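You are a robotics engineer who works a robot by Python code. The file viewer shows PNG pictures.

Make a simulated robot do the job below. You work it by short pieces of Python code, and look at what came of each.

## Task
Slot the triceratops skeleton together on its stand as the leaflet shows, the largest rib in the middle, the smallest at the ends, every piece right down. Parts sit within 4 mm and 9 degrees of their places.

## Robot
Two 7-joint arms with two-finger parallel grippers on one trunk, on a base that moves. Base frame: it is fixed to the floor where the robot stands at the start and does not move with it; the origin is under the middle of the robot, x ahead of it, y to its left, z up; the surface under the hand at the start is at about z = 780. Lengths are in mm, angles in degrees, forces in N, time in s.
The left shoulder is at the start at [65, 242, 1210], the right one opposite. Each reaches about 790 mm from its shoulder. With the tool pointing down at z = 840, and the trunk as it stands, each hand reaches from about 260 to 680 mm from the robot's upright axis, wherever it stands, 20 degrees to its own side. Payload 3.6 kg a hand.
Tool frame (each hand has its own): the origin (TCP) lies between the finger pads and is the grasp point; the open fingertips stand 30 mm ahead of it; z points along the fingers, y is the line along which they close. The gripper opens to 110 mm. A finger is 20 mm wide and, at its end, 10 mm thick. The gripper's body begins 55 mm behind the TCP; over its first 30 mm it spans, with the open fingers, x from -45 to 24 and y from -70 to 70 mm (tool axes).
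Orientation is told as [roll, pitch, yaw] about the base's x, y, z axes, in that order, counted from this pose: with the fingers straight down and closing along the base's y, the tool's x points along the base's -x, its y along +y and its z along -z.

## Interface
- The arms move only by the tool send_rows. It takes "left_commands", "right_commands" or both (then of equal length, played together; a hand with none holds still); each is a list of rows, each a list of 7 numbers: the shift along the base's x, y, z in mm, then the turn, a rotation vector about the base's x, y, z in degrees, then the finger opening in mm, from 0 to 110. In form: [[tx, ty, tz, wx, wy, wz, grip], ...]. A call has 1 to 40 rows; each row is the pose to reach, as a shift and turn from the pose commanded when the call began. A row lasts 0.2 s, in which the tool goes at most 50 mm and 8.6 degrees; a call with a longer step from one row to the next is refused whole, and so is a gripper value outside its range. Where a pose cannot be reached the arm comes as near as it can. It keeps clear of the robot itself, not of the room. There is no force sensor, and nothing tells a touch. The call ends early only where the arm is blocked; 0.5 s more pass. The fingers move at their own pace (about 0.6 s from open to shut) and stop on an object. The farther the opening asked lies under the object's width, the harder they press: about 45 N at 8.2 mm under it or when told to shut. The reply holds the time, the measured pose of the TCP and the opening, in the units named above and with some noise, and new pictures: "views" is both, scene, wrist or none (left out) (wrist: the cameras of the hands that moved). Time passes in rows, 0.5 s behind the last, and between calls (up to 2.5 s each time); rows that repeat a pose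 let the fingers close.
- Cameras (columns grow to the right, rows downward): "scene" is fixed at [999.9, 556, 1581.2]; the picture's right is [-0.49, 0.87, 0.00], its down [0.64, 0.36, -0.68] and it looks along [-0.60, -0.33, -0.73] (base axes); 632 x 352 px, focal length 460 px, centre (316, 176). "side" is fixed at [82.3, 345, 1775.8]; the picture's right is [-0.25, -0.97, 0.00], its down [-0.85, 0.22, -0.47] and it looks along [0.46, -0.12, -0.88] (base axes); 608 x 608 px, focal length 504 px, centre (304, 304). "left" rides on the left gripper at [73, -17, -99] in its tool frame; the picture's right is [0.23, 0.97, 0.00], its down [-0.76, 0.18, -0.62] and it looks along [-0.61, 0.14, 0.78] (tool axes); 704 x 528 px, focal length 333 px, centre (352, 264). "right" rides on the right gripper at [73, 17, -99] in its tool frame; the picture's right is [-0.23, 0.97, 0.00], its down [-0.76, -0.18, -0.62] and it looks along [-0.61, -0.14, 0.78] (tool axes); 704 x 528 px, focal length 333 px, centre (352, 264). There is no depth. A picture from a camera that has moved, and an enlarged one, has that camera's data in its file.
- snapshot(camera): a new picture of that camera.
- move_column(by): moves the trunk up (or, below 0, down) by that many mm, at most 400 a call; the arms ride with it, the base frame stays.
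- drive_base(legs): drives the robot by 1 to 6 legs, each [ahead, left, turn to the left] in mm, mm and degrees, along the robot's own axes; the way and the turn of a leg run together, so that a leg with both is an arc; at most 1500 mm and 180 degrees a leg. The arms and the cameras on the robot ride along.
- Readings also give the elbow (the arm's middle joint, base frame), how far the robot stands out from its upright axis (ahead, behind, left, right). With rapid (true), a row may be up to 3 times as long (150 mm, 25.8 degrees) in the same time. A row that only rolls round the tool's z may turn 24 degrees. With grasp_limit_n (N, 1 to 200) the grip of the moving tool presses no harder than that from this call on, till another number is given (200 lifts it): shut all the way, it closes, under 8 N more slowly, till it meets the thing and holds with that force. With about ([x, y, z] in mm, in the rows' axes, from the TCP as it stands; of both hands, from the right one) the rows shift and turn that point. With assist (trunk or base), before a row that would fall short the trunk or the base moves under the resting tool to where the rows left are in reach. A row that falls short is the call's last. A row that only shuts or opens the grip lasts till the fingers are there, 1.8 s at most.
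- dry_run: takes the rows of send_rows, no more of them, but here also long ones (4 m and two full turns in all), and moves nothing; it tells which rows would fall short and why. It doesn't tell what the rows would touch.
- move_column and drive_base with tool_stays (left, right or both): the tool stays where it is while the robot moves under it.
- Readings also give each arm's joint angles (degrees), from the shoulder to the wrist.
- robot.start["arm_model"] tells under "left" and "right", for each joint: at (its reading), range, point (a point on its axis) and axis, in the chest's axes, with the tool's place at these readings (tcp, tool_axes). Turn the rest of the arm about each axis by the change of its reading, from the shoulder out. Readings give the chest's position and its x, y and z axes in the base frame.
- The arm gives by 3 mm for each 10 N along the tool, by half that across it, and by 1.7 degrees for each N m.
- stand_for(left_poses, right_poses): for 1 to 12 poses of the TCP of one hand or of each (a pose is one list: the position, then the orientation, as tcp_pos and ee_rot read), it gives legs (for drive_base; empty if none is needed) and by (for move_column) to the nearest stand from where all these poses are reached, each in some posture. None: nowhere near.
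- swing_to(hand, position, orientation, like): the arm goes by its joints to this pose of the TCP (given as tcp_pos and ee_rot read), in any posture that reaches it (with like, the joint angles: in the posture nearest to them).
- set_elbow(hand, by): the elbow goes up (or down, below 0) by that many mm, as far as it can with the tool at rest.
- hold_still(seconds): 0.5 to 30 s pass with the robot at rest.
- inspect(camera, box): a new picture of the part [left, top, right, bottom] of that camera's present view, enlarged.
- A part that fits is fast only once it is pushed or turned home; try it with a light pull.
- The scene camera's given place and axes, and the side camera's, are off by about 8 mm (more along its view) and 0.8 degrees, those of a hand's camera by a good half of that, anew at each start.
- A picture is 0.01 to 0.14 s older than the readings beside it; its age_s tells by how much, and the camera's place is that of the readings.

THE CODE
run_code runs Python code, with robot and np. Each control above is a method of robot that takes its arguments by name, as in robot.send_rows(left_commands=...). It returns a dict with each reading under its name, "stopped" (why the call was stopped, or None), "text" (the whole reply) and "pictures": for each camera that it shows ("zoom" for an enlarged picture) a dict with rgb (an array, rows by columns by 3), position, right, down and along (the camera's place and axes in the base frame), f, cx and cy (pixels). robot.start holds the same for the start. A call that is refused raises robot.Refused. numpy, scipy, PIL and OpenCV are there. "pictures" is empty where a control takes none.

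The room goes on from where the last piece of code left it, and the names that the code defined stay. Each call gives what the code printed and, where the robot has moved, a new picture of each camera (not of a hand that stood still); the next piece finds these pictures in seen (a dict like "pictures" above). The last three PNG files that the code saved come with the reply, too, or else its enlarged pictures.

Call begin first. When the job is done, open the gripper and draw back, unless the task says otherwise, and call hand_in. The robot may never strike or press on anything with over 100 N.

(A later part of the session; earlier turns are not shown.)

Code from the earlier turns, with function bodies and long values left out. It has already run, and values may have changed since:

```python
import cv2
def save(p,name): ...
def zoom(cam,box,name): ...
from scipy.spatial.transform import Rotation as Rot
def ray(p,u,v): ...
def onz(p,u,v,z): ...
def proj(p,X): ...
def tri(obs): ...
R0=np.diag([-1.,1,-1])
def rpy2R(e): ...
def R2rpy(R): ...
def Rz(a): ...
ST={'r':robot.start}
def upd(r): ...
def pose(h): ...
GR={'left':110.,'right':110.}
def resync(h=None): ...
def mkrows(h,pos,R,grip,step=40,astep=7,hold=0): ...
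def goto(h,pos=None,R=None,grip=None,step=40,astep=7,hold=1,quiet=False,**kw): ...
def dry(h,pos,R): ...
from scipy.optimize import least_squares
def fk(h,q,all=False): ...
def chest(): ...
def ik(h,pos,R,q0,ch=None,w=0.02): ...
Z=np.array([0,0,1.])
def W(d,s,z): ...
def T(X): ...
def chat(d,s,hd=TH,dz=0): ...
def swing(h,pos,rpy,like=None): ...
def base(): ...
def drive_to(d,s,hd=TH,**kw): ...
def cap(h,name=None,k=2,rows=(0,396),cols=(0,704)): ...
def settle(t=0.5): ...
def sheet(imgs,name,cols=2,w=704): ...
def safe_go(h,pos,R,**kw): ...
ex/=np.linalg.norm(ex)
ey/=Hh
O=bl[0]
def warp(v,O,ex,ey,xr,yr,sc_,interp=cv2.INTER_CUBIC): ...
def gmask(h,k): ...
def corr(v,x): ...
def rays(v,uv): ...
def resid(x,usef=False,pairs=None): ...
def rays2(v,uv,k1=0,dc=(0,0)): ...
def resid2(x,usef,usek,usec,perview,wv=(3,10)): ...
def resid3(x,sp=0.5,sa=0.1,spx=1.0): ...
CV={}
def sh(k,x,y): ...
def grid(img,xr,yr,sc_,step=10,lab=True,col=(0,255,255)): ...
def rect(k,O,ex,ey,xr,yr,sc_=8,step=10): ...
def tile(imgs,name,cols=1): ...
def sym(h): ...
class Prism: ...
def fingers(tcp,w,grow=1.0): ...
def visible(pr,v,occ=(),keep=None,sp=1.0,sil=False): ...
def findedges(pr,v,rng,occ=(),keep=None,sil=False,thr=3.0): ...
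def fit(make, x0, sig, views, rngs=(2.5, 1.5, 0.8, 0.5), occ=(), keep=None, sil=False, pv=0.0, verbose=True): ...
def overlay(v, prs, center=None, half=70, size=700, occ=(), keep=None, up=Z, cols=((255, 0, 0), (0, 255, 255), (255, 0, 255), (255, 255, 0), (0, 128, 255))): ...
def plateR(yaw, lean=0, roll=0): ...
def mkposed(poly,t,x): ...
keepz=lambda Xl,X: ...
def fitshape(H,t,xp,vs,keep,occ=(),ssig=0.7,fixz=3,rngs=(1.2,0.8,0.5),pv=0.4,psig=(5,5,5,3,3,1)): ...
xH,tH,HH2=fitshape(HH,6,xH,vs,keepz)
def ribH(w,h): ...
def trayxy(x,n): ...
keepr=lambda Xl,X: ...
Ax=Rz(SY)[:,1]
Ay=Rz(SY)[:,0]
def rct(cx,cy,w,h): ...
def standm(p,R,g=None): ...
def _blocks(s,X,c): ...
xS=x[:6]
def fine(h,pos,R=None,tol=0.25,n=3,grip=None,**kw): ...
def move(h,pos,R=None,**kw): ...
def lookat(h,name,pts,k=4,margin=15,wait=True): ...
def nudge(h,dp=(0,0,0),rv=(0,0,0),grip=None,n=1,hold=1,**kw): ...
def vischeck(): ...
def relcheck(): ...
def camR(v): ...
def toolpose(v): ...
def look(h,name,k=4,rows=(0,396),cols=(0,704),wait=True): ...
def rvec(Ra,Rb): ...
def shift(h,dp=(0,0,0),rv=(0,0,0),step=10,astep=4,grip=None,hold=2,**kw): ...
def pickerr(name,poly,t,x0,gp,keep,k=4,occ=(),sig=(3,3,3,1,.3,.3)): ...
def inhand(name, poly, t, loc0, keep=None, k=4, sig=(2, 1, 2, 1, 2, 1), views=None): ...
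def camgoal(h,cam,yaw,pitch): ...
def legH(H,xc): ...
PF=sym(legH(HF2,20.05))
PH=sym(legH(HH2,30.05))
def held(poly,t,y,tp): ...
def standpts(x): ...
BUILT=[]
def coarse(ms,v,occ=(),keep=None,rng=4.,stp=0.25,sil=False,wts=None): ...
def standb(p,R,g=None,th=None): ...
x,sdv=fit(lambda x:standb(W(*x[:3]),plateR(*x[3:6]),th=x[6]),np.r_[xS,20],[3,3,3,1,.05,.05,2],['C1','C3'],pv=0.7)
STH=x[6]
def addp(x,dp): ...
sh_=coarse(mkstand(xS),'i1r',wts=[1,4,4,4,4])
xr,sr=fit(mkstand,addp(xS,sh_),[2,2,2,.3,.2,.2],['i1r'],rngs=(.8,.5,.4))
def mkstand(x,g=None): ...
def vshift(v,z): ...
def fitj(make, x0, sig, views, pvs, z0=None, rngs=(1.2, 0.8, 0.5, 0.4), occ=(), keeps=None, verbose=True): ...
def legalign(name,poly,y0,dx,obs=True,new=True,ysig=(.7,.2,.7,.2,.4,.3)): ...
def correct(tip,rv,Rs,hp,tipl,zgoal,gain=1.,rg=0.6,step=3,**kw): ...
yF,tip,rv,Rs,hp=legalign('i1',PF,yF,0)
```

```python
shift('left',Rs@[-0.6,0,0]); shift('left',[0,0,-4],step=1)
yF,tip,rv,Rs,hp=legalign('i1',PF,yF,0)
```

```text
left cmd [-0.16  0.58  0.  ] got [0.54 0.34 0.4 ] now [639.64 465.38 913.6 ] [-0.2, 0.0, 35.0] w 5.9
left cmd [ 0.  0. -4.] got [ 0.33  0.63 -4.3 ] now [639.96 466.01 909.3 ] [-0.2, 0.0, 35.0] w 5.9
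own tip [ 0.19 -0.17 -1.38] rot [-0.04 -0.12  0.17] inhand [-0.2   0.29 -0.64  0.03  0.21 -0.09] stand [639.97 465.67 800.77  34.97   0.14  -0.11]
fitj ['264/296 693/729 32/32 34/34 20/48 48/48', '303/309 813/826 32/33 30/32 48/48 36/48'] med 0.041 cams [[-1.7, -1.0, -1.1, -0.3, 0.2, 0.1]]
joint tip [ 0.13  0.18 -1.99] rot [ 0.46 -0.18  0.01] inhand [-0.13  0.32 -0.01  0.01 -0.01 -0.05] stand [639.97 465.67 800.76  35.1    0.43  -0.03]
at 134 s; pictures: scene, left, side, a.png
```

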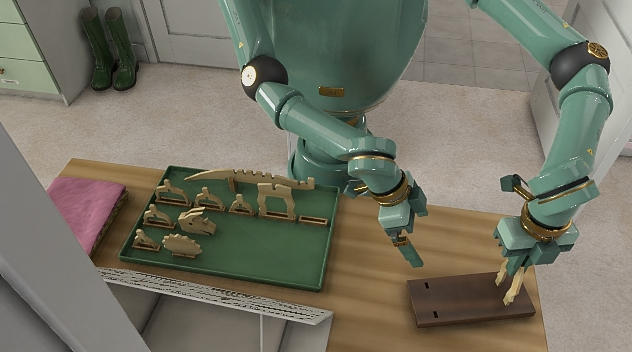

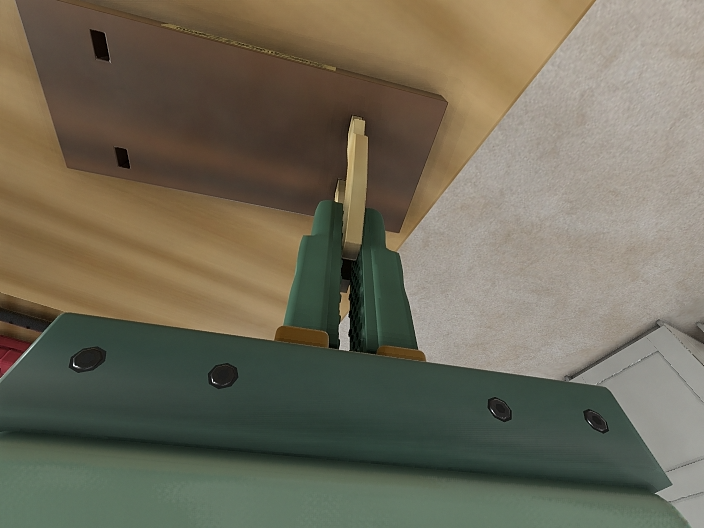

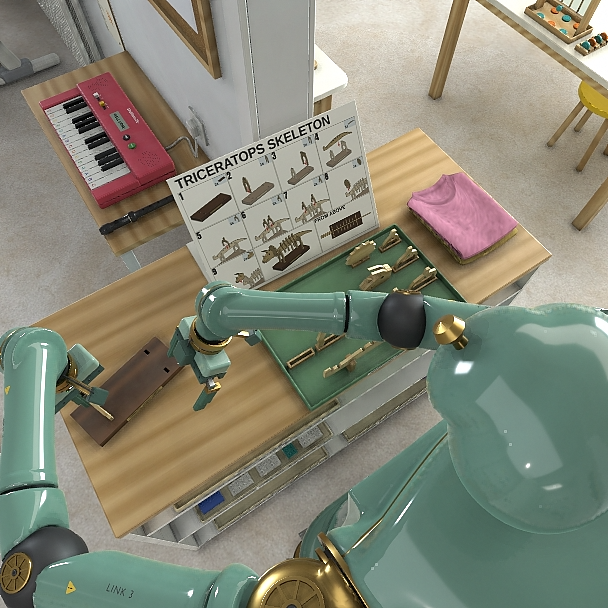

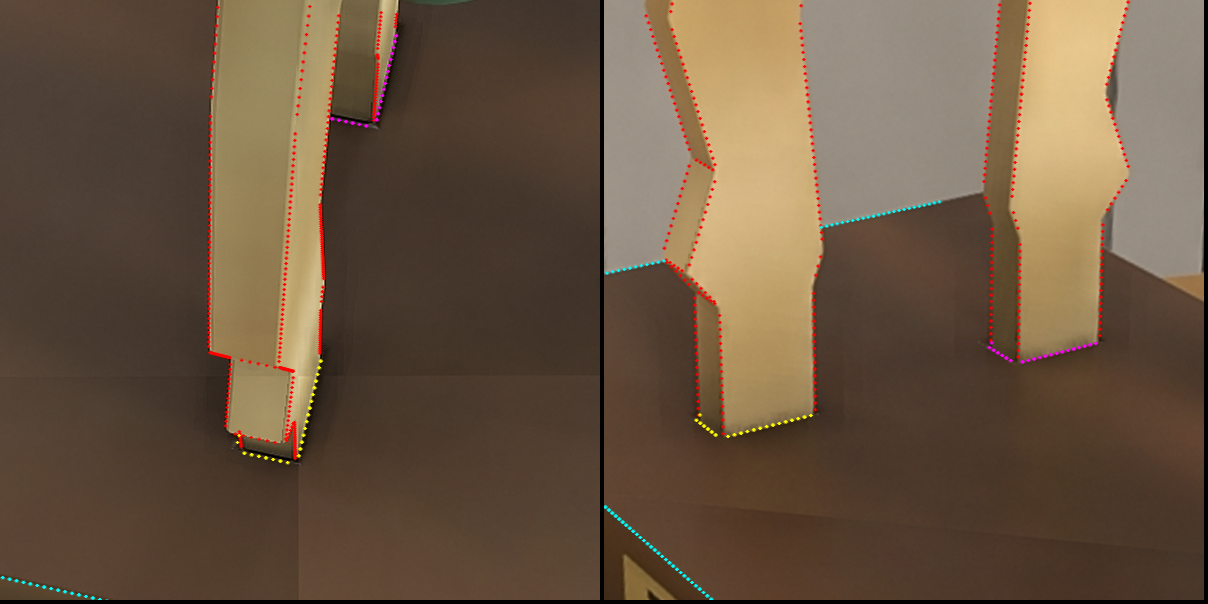

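```python
shift('left',[0,0,-16.5],step=1.5)
yF,tip,rv,Rs,hp=legalign('i1',PF,yF,0)
```

```text
left cmd [  0.    0.  -16.5] got [  0.85  -0.3  -13.9 ] now [640.81 465.7  895.5 ] [-0.2, 0.1, 35.0] w 5.9
own tip [  0.1   -0.29 -14.79] rot [0.12 0.07 0.12] inhand [-0.32  0.3  -0.49  0.06  0.29  0.05] stand [640.65 466.58 801.41  34.93   0.57  -0.23]
fitj ['241/254 665/693 22/22 20/22 41/48 46/48', '317/319 825/827 29/33 28/32 38/48 37/48'] med 0.041 cams [[-1.3, -0.7, 0.6, -0.4, 0.3, 0.1]]
joint tip [  0.15   0.18 -15.22] rot [ 0.1  -0.06 -0.21] inhand [-0.31  0.27 -0.23  0.08  0.19  0.23] stand [640.35 466.47 801.59  35.07   0.45  -0.12]
at 138 s; pictures: scene, left, side, a.png
```

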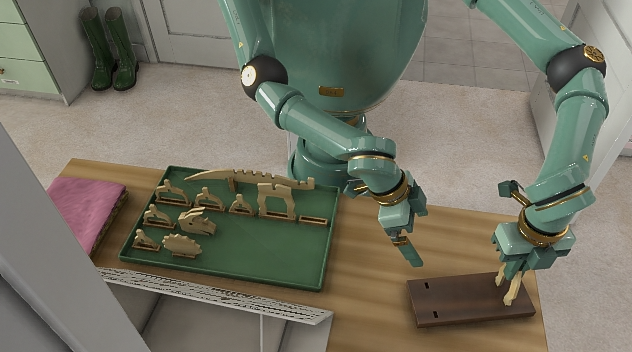

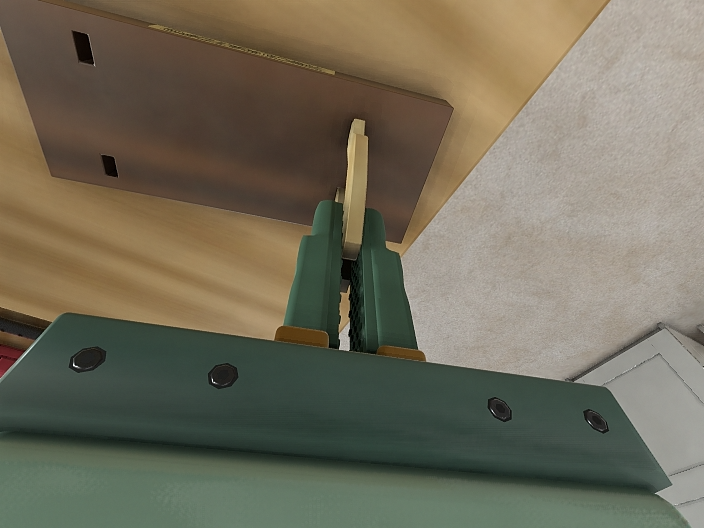

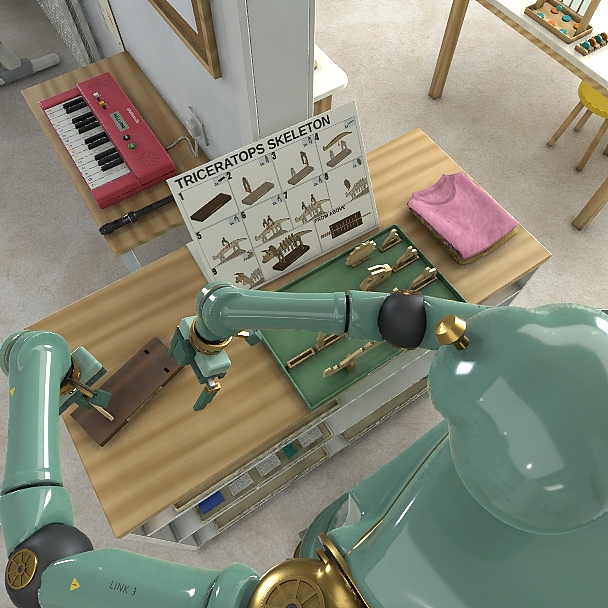

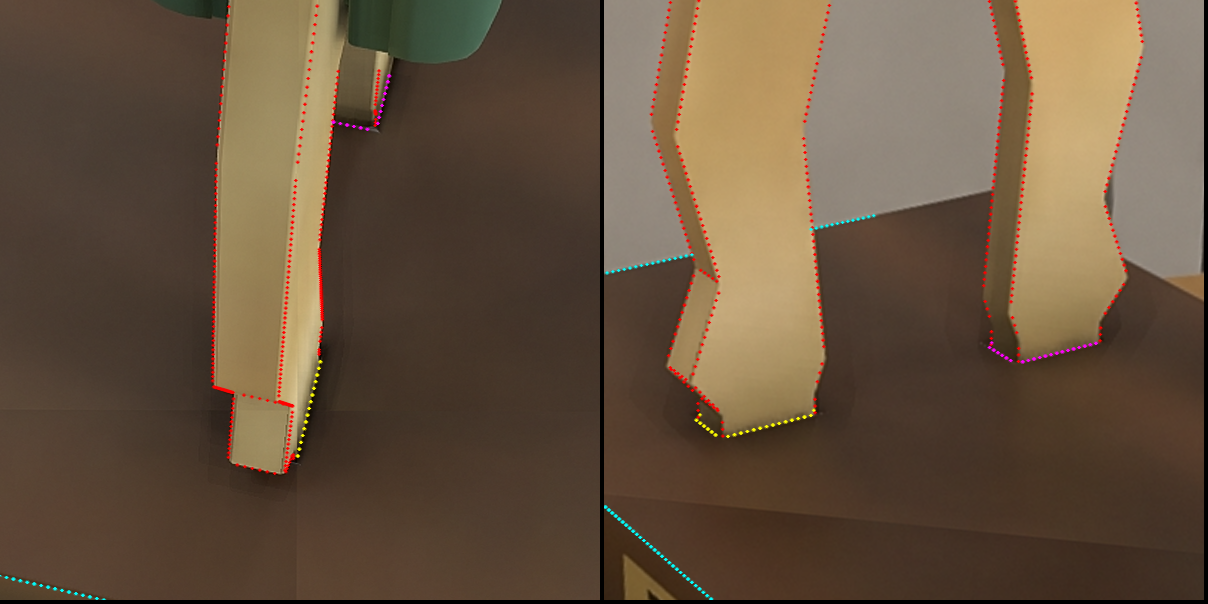

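```python
shift('left',[0,0,-3],step=1)
yF,tip,rv,Rs,hp=legalign('i1',PF,yF,0)
```

```text
left cmd [ 0.  0. -3.] got [-0.03 -0.09  0.  ] now [640.78 465.61 895.5 ] [0.1, 0.1, 35.1] w 5.9
own tip [  0.24  -0.01 -15.14] rot [ 0.   -0.04 -0.28] inhand [-0.45  0.26 -0.35  0.09  0.38  0.32] stand [640.36 466.49 801.64  35.07   0.54  -0.13]
fitj ['245/254 669/693 22/22 22/22 41/48 38/48', '319/321 825/828 28/33 28/33 37/48 37/48'] med 0.042 cams [[-0.1, -0.7, 0.5, -0.4, 0.2, 0.1]]
joint tip [  0.22   0.11 -15.21] rot [ 0.03 -0.03 -0.28] inhand [-0.38  0.26 -0.28  0.09  0.27  0.33] stand [640.36 466.49 801.64  35.07   0.47  -0.13]
at 139 s; pictures: scene, side, a.png
```

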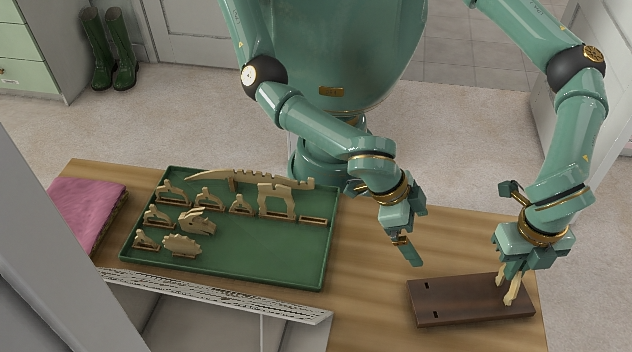

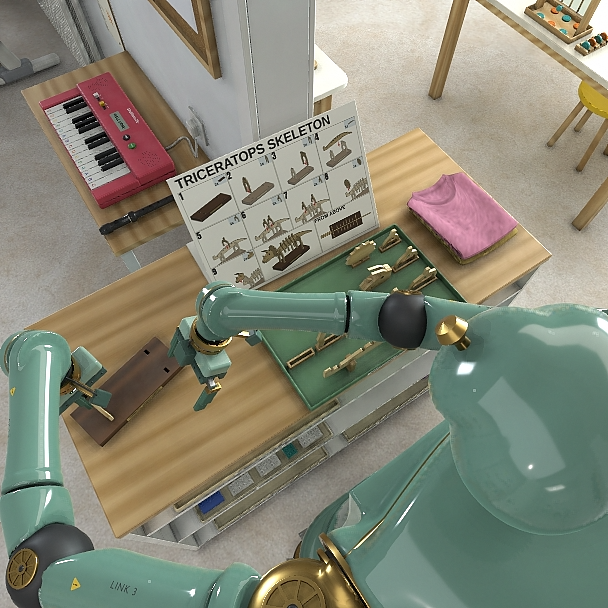

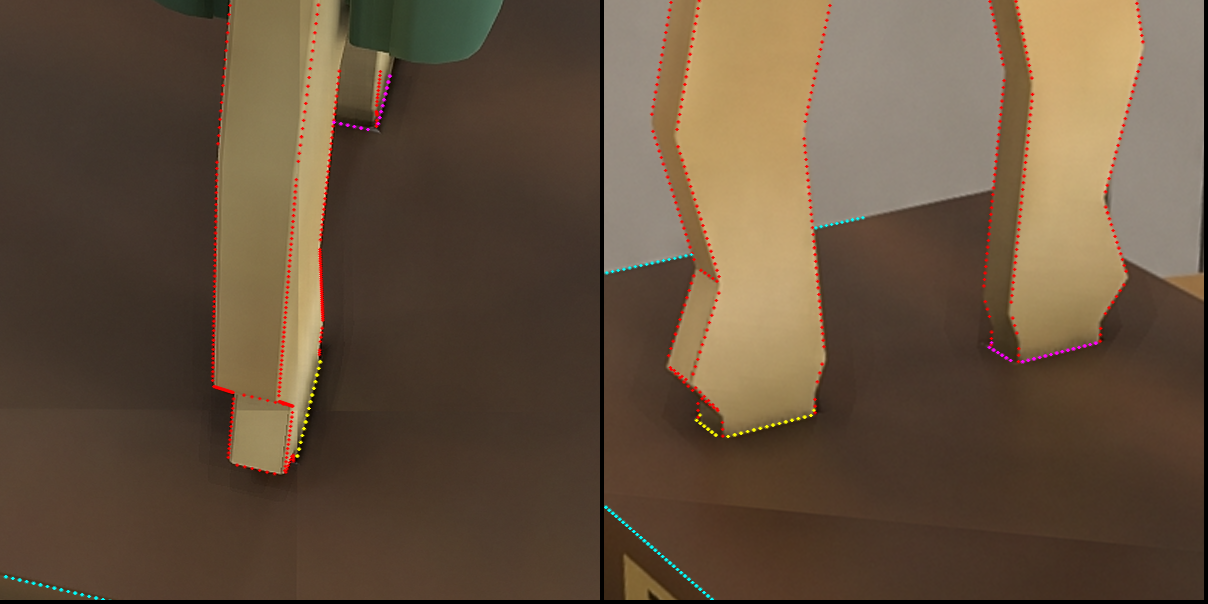

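```python
shift('left',[0,0,3],step=1.5)
xc,_=fitj(lambda x:mkstand(x),addp(xS,coarse(mkstand(xS),'C2',wts=[1,3,3,3,3])),[2,2,2,1,.15,.15],['C2'],[None]); print(xc)
Rc=plateR(*xc[3:]); pc=W(*xc[:3])
ims=[rect('C2',pc+Rc@[0,0,-dz],Rc[:,0],Rc[:,1],(-8,8),(-30,-10),20,2) for dz in (0,12,15,18)]
tile(ims,'a.png',4)
tile([warp(CV['A1'],O,ex,ey,(105,255),(10,105),9)[0]],'b.png')
```

```text
left cmd [0. 0. 3.] got [0.03 0.09 0.  ] now [640.91 465.67 895.5 ] [0.0, 0.1, 35.0] w 5.9
fitj ['416/453 35/48 37/48 48/48 13/20'] med 0.048 cams []
[639.86 466.63 802.21  35.05  -0.03   0.11]
at 140 s; pictures: scene, side, a.png, b.png
```

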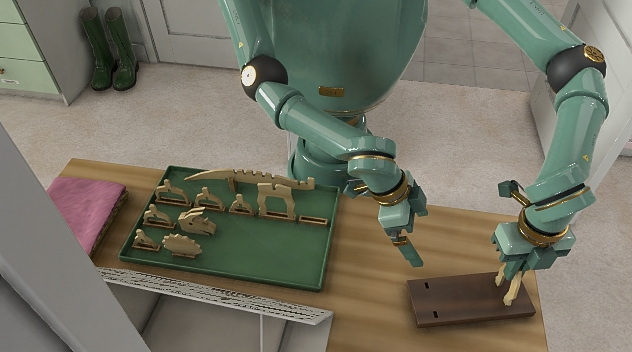

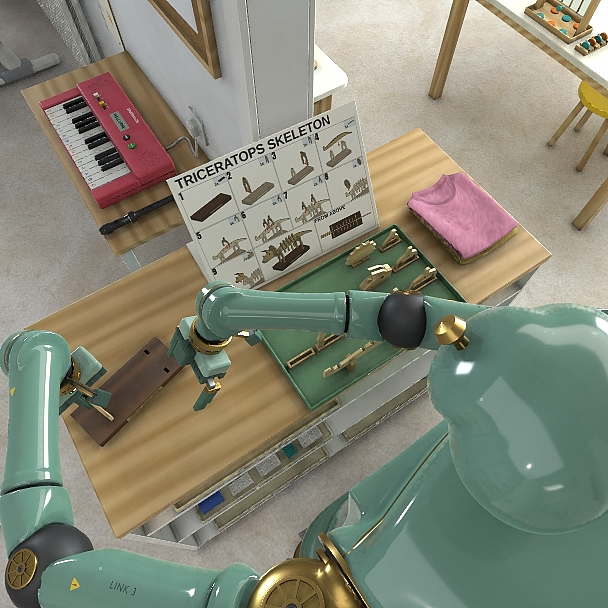

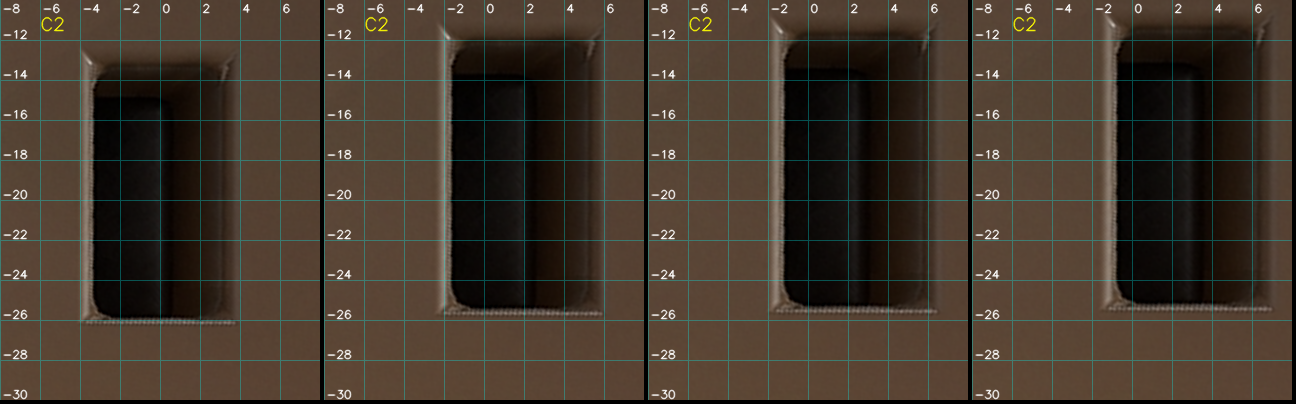

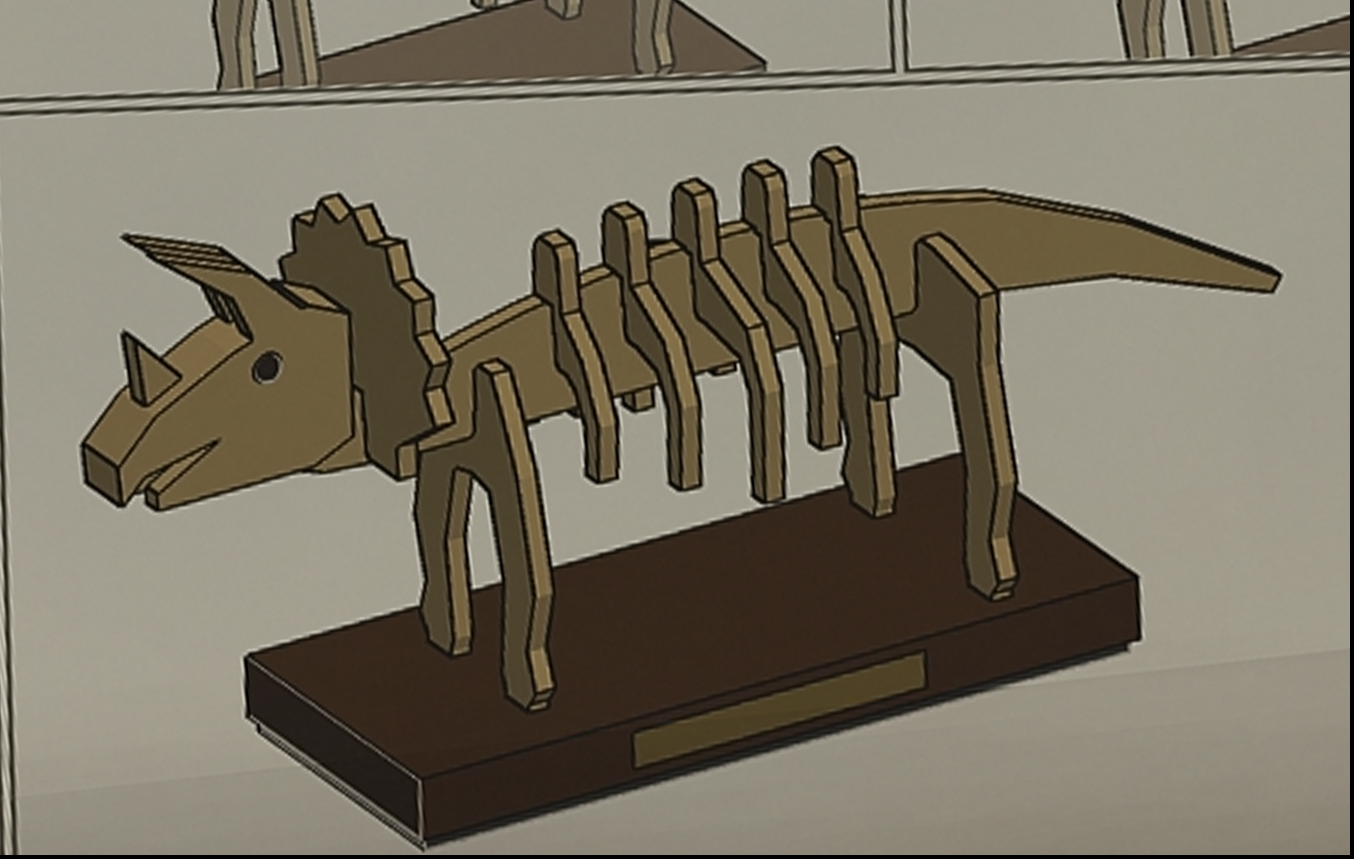

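```python
shift('left',[0,0,2.5],step=1.5)
shift('left',grip=12,hold=3); shift('left',grip=30,hold=2)
shift('left',[0,0,55],step=10)
def mkleg(poly,x): return mkposed(poly,5.9,x)
def check(name,parts,obs=True,img=None):
    # parts: list of (poly,t,x0); fits them with the stand in own (and side) view; reports poses in the stand frame
    v=look('left',name,k=4,rows=(0,264)); vs=[v]; pvs=[None]
    mk=lambda x:mkstand(x[:6])+[mkposed(p[0],p[1],x[6+6*i:12+6*i]) for i,p in enumerate(parts)]
    x0=np.r_[xS,np.concatenate([p[2] for p in parts])]; wts=[1,3,3,3,3]+[1]*len(parts)
    s1=coarse(mk(x0),v,wts=wts,rng=3); z0=np.r_[x0,-s1,0,0,0]; pvs=[(1,.15)]
    if obs:
        vr=lookat('right',name+'r',np.concatenate([m.w(m.verts()) for m in mk(x0)]),wait=False); vr['occ']=fingers(toolpose(v),GR['left']); vs.append(vr); pvs.append((1.5,.25)); z0=np.r_[z0,-coarse(mk(x0),vr,wts=wts),0,0,0]
    kp=lambda Xl,X:X[:,2]>xS[2]+1
    x,vs=fitj(mk,x0,np.r_[1,1,.3,.5,.03,.03,[2,2,2,2,2,2]*len(parts)],vs,pvs,z0=z0,rngs=(2,1.2,.8,.5),keeps=[None]*5+[kp]*len(parts))
    Rs=plateR(*x[3:6]); print('stand',x[:6])
    for m in mk(x)[5:]: print('  part at',Rs.T@(m.p-W(*x[:3])),'rot',Rot.from_matrix(Rs.T@m.R@Rz(-90*round(Rot.from_matrix(Rs.T@m.R).as_euler('xyz',degrees=True)[2]/90))).as_rotvec(degrees=True))
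    c=np.mean([m.w(m.verts().mean(0)) for m in mk(x)[5:]],0)
    tile([overlay(v_,mk(x),c,img or (65,65),600,keep=lambda Xl,X:X[:,2]>x[2]-.3) for v_ in vs],'a.png',2)
    return x
xS=np.array([640.8,466.3,802.3,35.03,0,0])
def sfr(x,y,z,yaw=0,xs=None):
    xs=xS if xs is None else xs
    return np.r_[T(W(*xs[:3])+plateR(*xs[3:6])@[x,y,z]),xs[3]+yaw,0,0]
x=check('k1',[(PF,5.9,sfr(0,0,94.1,90))])
```

```text
left cmd [0.  0.  2.5] got [-0.32  0.01  0.1 ] now [640.59 465.68 895.6 ] [0.0, 0.1, 35.0] w 5.9
left cmd [0. 0. 0.] got [ 0.01  0.32 -0.2 ] now [640.6  465.99 895.4 ] [0.0, 0.1, 35.0] w 11.9
left cmd [0. 0. 0.] got [ 0.74 -1.22 -0.4 ] now [641.33 464.78 895.  ] [0.0, 0.1, 35.0] w 29.7
left cmd [ 0.  0. 55.] got [-0.43  0.89 55.8 ] now [640.91 465.67 950.8 ] [0.0, 0.1, 35.0] w 29.7
fitj ['767/773 28/30 22/22 30/48 33/48 433/463', '818/828 33/33 29/33 48/48 41/48 309/323'] med 0.033 cams [[-0.6, -0.0, -0.1, -0.0, -0.2, 0.0], [-0.3, 0.2, 0.2, -0.0, -0.0, -0.0]]
stand [641.34 466.02 802.3   34.95   0.01   0.01]
  part at [-0.22  0.02 94.18] rot [-0.09 -0.14 -0.08]
at 146 s; pictures: scene, left, side, a.png
```

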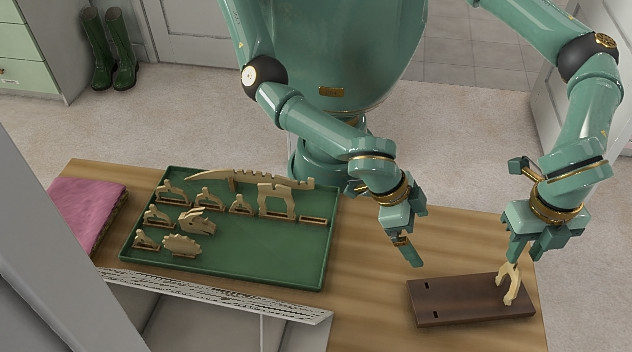

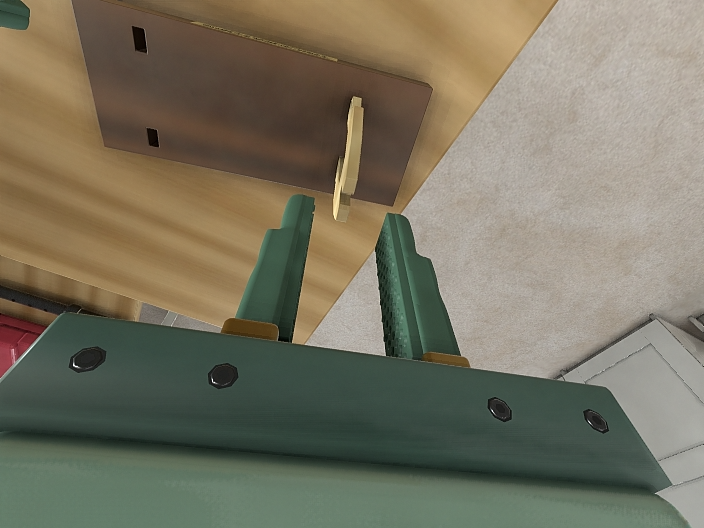

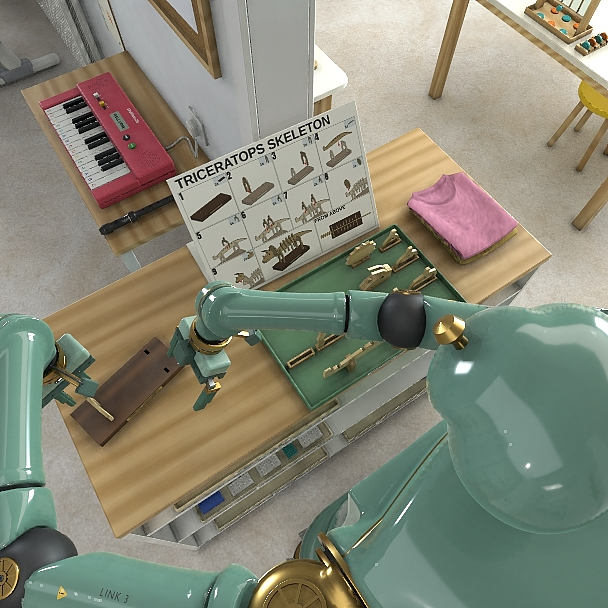

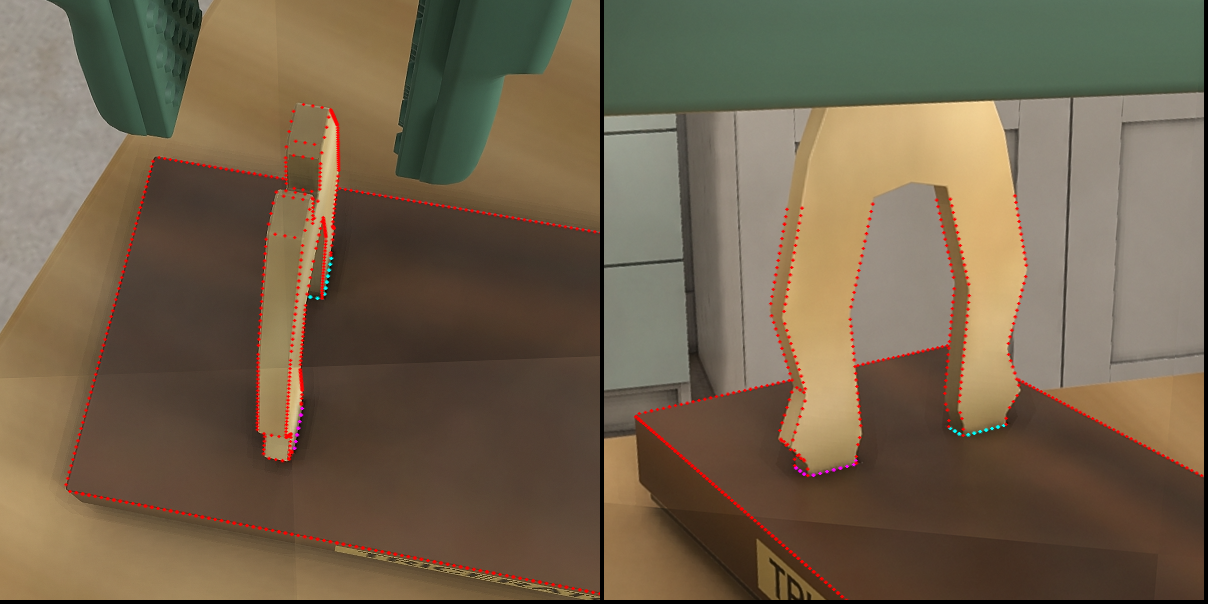

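```python
xF_=sfr(-0.2,0,94.2,90); BUILT=[mkposed(PF,5.9,xF_)]
move('right',W(550,220,1000),[0,-20,105]); move('right',W(470,-260,1060),[0,0,60])
move('left',W(640,466,1000)); move('left',W(560,200,1000),[0,0,-30],grip=36)
def pick(poly,t,x0,gz,keep,hover,occ=(),opening=24,force=30,lift=100,gx=0):
    gp=[gx,0,gz]; pr=mkposed(poly,t,x0)
    move('left',pr.w(gp)+[0,0,hover],pr.R@R0,quiet=True)
    dp,rv,pr=pickerr('g1',poly,t,x0,gp,keep,occ=occ)
    assert np.linalg.norm(dp[:2])<4
    shift('left',dp+[0,0,7],rv*0.6,grip=opening)
    dp,rv,pr=pickerr('g2',poly,t,x0,gp,keep,occ=occ)
    assert np.linalg.norm(dp[:2])<2.5
    shift('left',dp,rv*0.6,grip=t+8)
    shift('left',grip=0,hold=4,grasp_limit_n=force)
    shift('left',[0,0,25],step=5); shift('left',[0,0,lift-25],step=25)
pick(PH,5.9,xH,0,keepz,52)
yH,pr=inhand('h1',PH,5.9,[0,.3,0,0,0,0],sig=(.7,.3,.7,.3,.5,.3))
tile([overlay('h1',pr,half=50,size=600)],'a.png')
```

```text
right [443.8 389.5 999.9] [  0.  -20.2 105. ] w 109.9 err [-1.22 -1.47 -0.1 ] [ 0.19  0.05 -0.  ] q [68.4, -7.3, -59.4, 79.3, 95.7, -115.5, 24.6]
right [ 530.5  -87.8 1058.5] [ 0.1  0.3 59.8] w 109.9 err [ 0.67  0.4  -1.5 ] [-0.21  0.24 -0.2 ] q [77.2, 74.1, -59.4, 124.1, 138.0, -128.5, 54.4]
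left [ 447.1  652.9 1000.4] [ 0.   0.1 35. ] w 29.7 err [-0.64 -0.01  0.4 ] [0. 0. 0.] q [80.9, 51.4, -67.2, 77.1, 119.0, -120.1, 79.4]
left [461.3 375.4 999.3] [ -0.2   0.  -29.9] w 35.5 err [ 0.18 -0.06 -0.7 ] [-0.17  0.1   0.1 ] q [80.3, 29.3, -71.7, 101.3, 123.1, -128.0, 64.6]
fit n ['515/548'] med 0.052 
part [519.9    5.34 892.39  18.73   0.08   0.22] need [  0.28   0.61 -52.34] [ 0.06 -0.   -0.01]
left cmd [  0.28   0.61 -45.34] got [  2.87   1.21 -45.5 ] now [520.81   6.1  899.9 ] [-0.1, 0.1, -71.3] w 23.9
fit n ['502/547'] med 0.046 
part [519.92   6.59 892.91  18.73   0.06   0.17] need [-0.3  -0.6  -6.85] [ 0.06 -0.07 -0.  ]
left cmd [-0.3  -0.6  -6.85] got [-1.19 -0.96 -7.8 ] now [519.65   5.24 892.1 ] [0.1, 0.1, -71.3] w 13.4
left cmd [0. 0. 0.] got [ 0.3  -0.64  0.5 ] now [519.96   4.6  892.6 ] [0.0, 0.2, -71.3] w 5.7
left cmd [ 0.  0. 25.] got [-0.2   0.92 26.8 ] now [519.75   5.52 919.4 ] [0.1, 0.2, -71.3] w 5.7
left cmd [ 0.  0. 75.] got [ 0.75  1.22 73.7 ] now [520.5    6.74 993.1 ] [0.0, 0.2, -71.2] w 5.7
fit n ['295/330'] med 0.047 
in hand [-0.11  0.27  0.17  0.06  0.1  -0.04] [0.23 0.11 0.46 0.06 0.14 0.13]
at 165 s; pictures: scene, right, left, side, a.png
```

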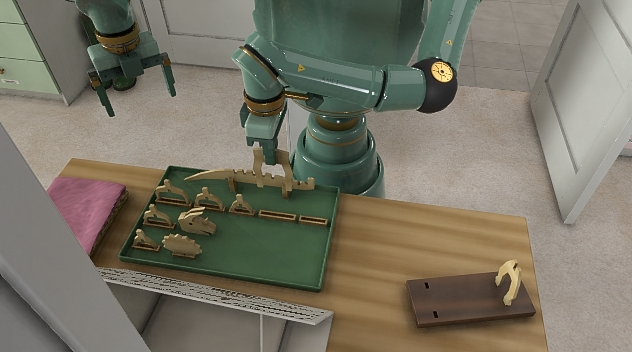

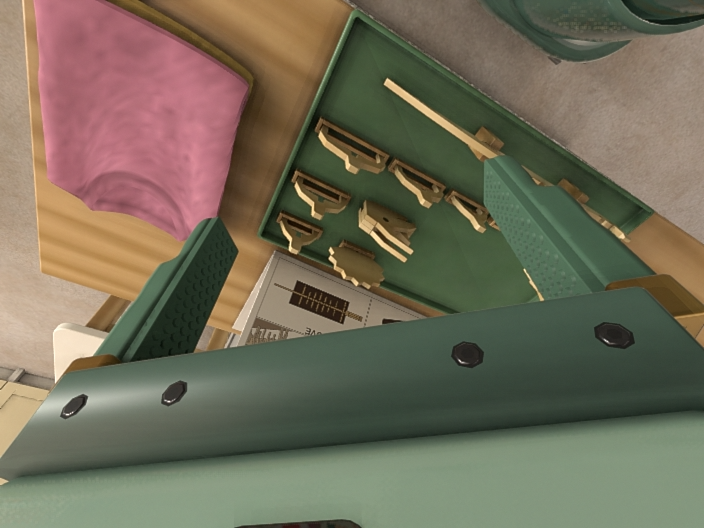

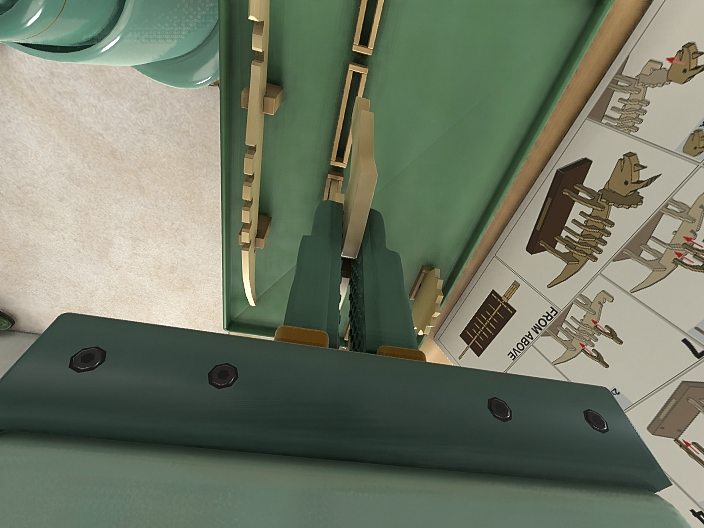

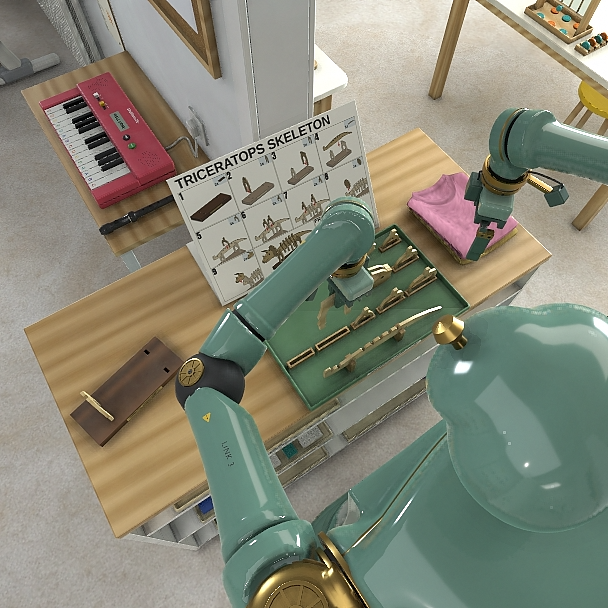

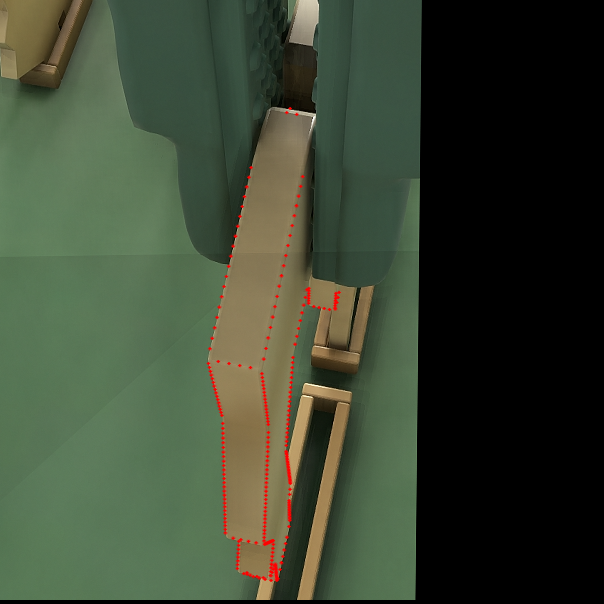

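```python
pS=W(*xS[:3]); RS=plateR(*xS[3:6]); pHole=pS+RS@[136.5,0,0]
move('left',W(580,220,1000),[0,0,-10]); move('left',pHole+[0,0,109.3+60],[0,0,35.0])
p,R=camgoal('right',W(565,70,940),100,-30); print(T(p),ik('right',p,R,np.array(ST['r']['right_joint angles'])))
move('right',W(540,50,1020),[0,-15,90]); move('right',p,R)
move('left',pHole+[0,0,109.3+10],[0,0,35.0],step=15)
yH,tip,rv,Rs,hp=legalign('i1',PH,yH,136.5)
```

```text
left [ 473.3  398.5 1000. ] [  0.1   0.1 -10.1] w 5.7 err [ 0.01 -2.49  0.  ] [ 0.12  0.08 -0.1 ] q [82.4, 31.1, -73.6, 98.0, 122.0, -124.6, 78.0]
left [525.9 542.5 972.7] [ 0.  -0.1 35. ] w 5.7 err [-0.84  0.82  1.1 ] [ 0.06 -0.08 -0.  ] q [82.4, 33.6, -72.5, 70.1, 113.6, -115.5, 87.9]
[600.56 173.07 891.47] (array([ 64.67,   5.27, -69.88,  73.31,  87.04, -78.49,   0.67]), np.float64(0.020319597504021965), np.float64(28.271661350315753))
right [ 490.9  229.9 1021. ] [  0.2 -15.1  89.5] w 109.9 err [-1.44  2.51  1.  ] [ 0.1   0.19 -0.45] q [71.3, 21.0, -60.5, 107.4, 112.5, -123.6, 48.6]
right [508.7 362.2 892.4] [ -0.2 -30.  100.3] w 109.9 err [ 0.36 -1.41  0.93] [ 0.03 -0.17  0.2 ] q [53.8, -0.1, -52.2, 74.3, 78.1, -92.8, -1.1]
left [528.2 543.3 921. ] [ 0.  -0.1 34.9] w 5.7 err [ 1.46  1.62 -0.6 ] [ 0.06 -0.08 -0.1 ] q [76.2, 31.6, -70.4, 66.7, 105.8, -109.7, 82.8]
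own tip [-0.02  1.74  8.52] rot [-0.26 -0.1   0.01] inhand [-0.1   0.27  0.34  0.04  0.1   0.01] stand [640.41 466.82 801.36  34.89  -0.17  -0.02]
fitj ['318/331 714/716 28/33 28/30 34/34 26/36', '323/337 807/816 32/33 26/33 37/48 35/48'] med 0.033 cams [[-1.7, -1.6, -0.4, -0.0, 0.0, 0.1]]
joint tip [0.05 1.92 7.89] rot [ 0.17 -0.09 -0.15] inhand [ 0.2   0.31  0.78  0.09 -0.14  0.17] stand [640.39 466.81 801.41  34.89   0.02  -0.08]
at 175 s; pictures: scene, right, left, side, a.png
```

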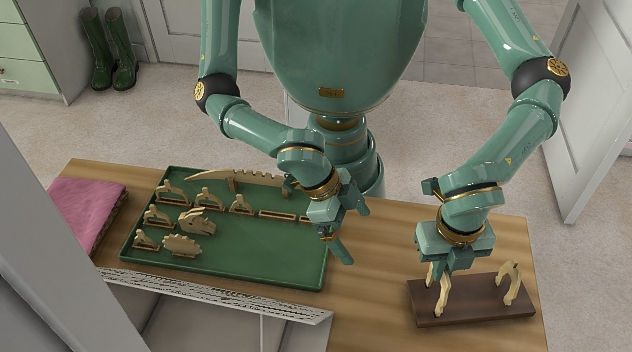

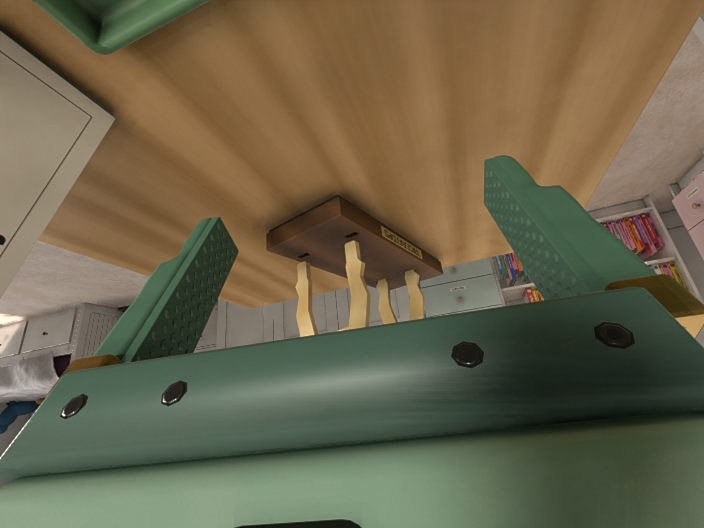

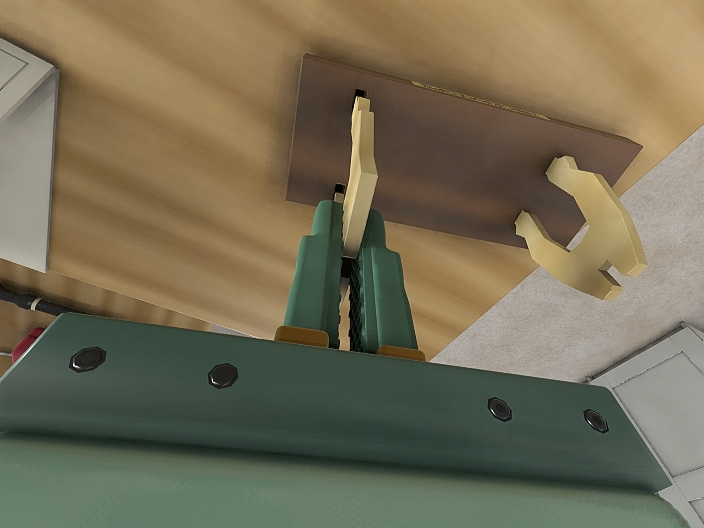

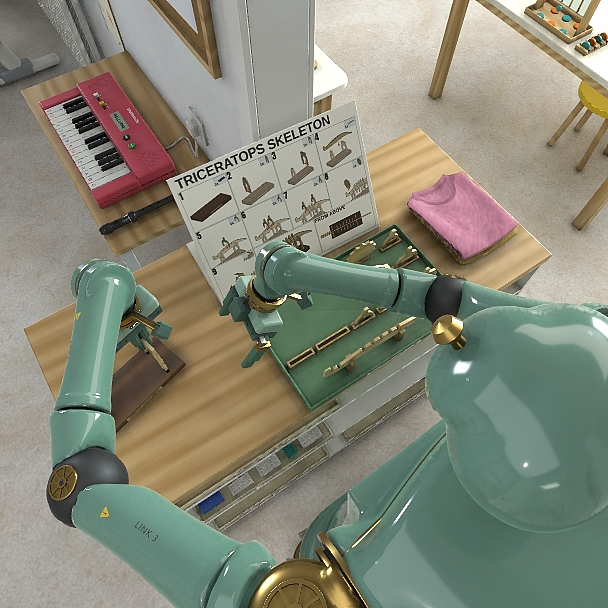

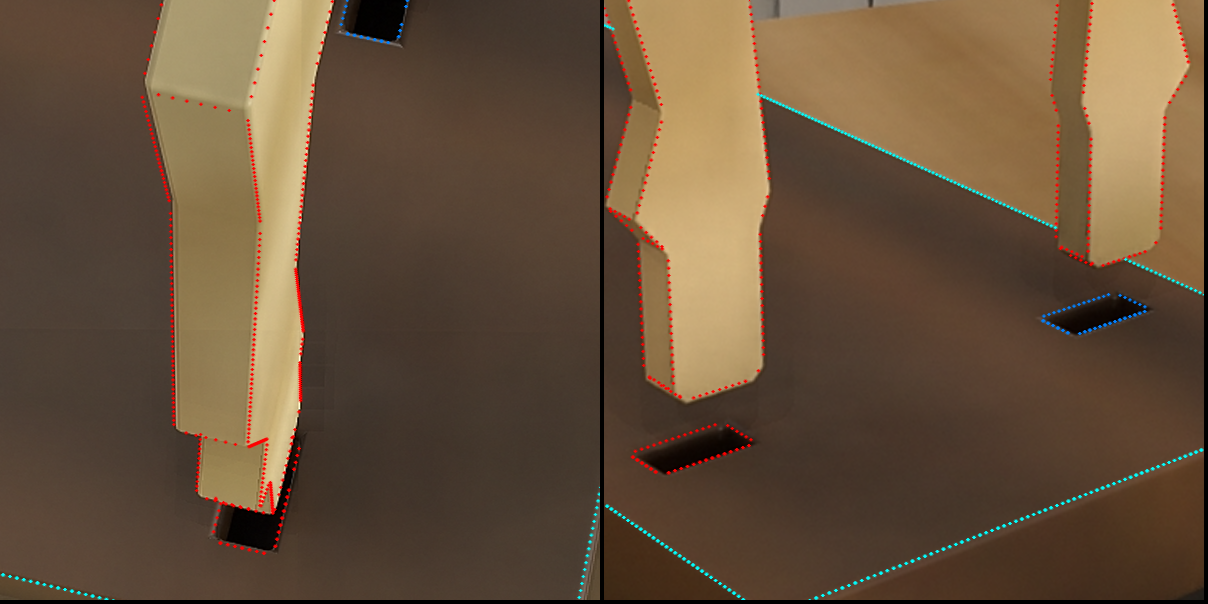

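```python
correct(tip,rv,Rs,hp,[0,0,-109.3],2.2)
yH,tip,rv,Rs,hp=legalign('i1',PH,yH,136.5)
```

```text
left cmd [-1.65 -0.52 -5.69] got [-0.59 -1.06 -5.4 ] now [678.13 334.73 915.9 ] [0.1, 0.0, 35.5] w 5.7
own tip [-0.46  0.49  1.98] rot [ 0.22 -0.2   0.17] inhand [-0.08  0.27  0.95  0.12 -0.01  0.34] stand [640.1  466.45 802.15  35.08   0.13   0.08]
fitj ['304/328 707/717 26/33 30/30 25/27 23/34', '365/371 796/804 32/33 26/33 37/42 34/40'] med 0.033 cams [[-0.5, -1.6, -0.2, -0.0, 0.1, 0.3]]
joint tip [-0.37  0.78  2.13] rot [ 0.35 -0.09  0.18] inhand [-0.01  0.23  0.62  0.1  -0.19  0.34] stand [640.09 466.53 802.09  35.06   0.08  -0.01]
at 176 s; pictures: scene, left, side, a.png
```

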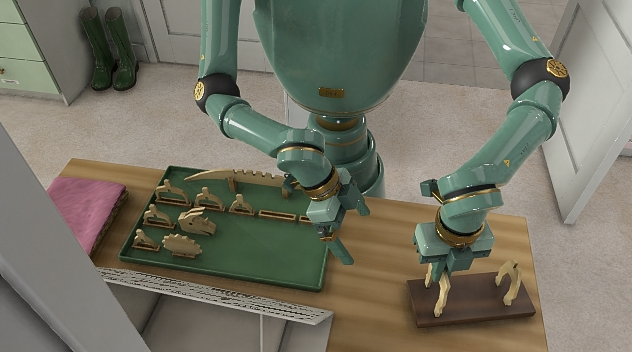

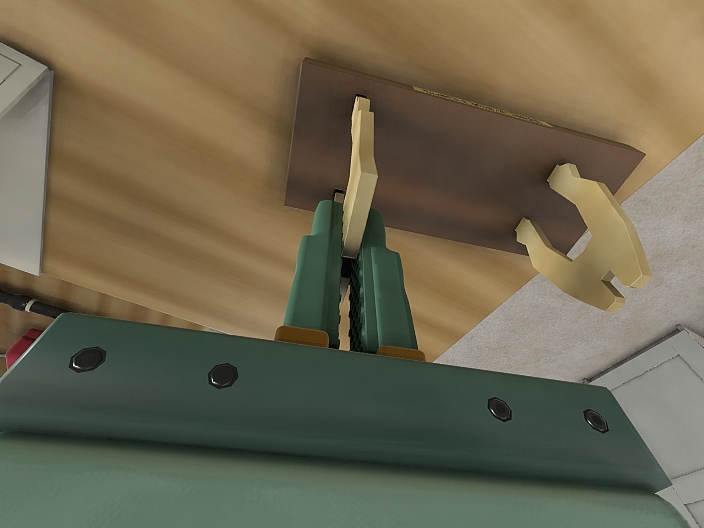

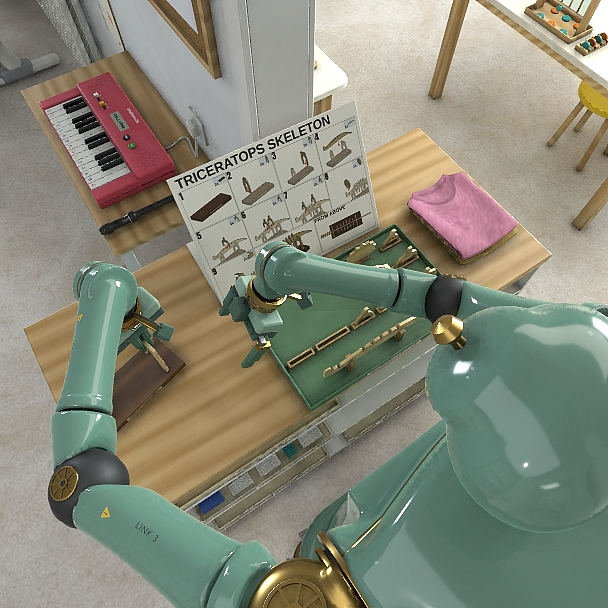

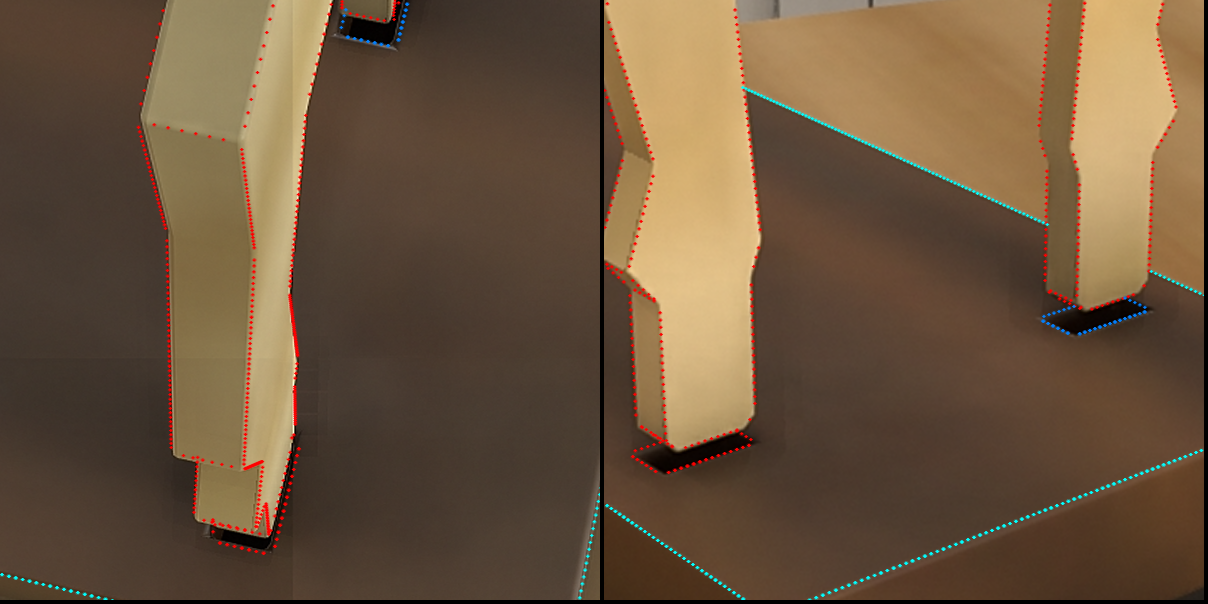

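```python
shift('left',Rs@[0.15,-0.6,0]); shift('left',[0,0,-4.5],step=1)
yH,tip,rv,Rs,hp=legalign('i1',PH,yH,136.5)
```

```text
left cmd [-0.54 -0.31  0.  ] got [-2.02 -0.03 -0.9 ] now [676.11 334.71 915.1 ] [0.0, -0.1, 35.4] w 5.7
left cmd [ 0.   0.  -4.5] got [ 0.25 -0.19 -1.  ] now [676.36 334.51 914.1 ] [0.1, 0.0, 35.5] w 5.7
own tip [ 0.23 -0.64  1.12] rot [ 0.21 -0.19  0.1 ] inhand [-0.05  0.22  0.87  0.08 -0.02  0.4 ] stand [639.81 466.56 801.82  34.94   0.11   0.21]
fitj ['281/326 713/717 24/33 28/32 21/21 26/32', '351/361 797/804 30/33 26/33 14/37 7/37'] med 0.028 cams [[-2.9, -1.1, -0.8, -0.0, 0.2, 0.0]]
joint tip [ 0.14 -1.22  1.36] rot [ 0.22 -0.22  0.44] inhand [0.44 0.29 0.69 0.08 0.02 0.05] stand [639.81 466.52 801.84  34.95   0.16   0.25]
at 179 s; pictures: scene, side, a.png
```

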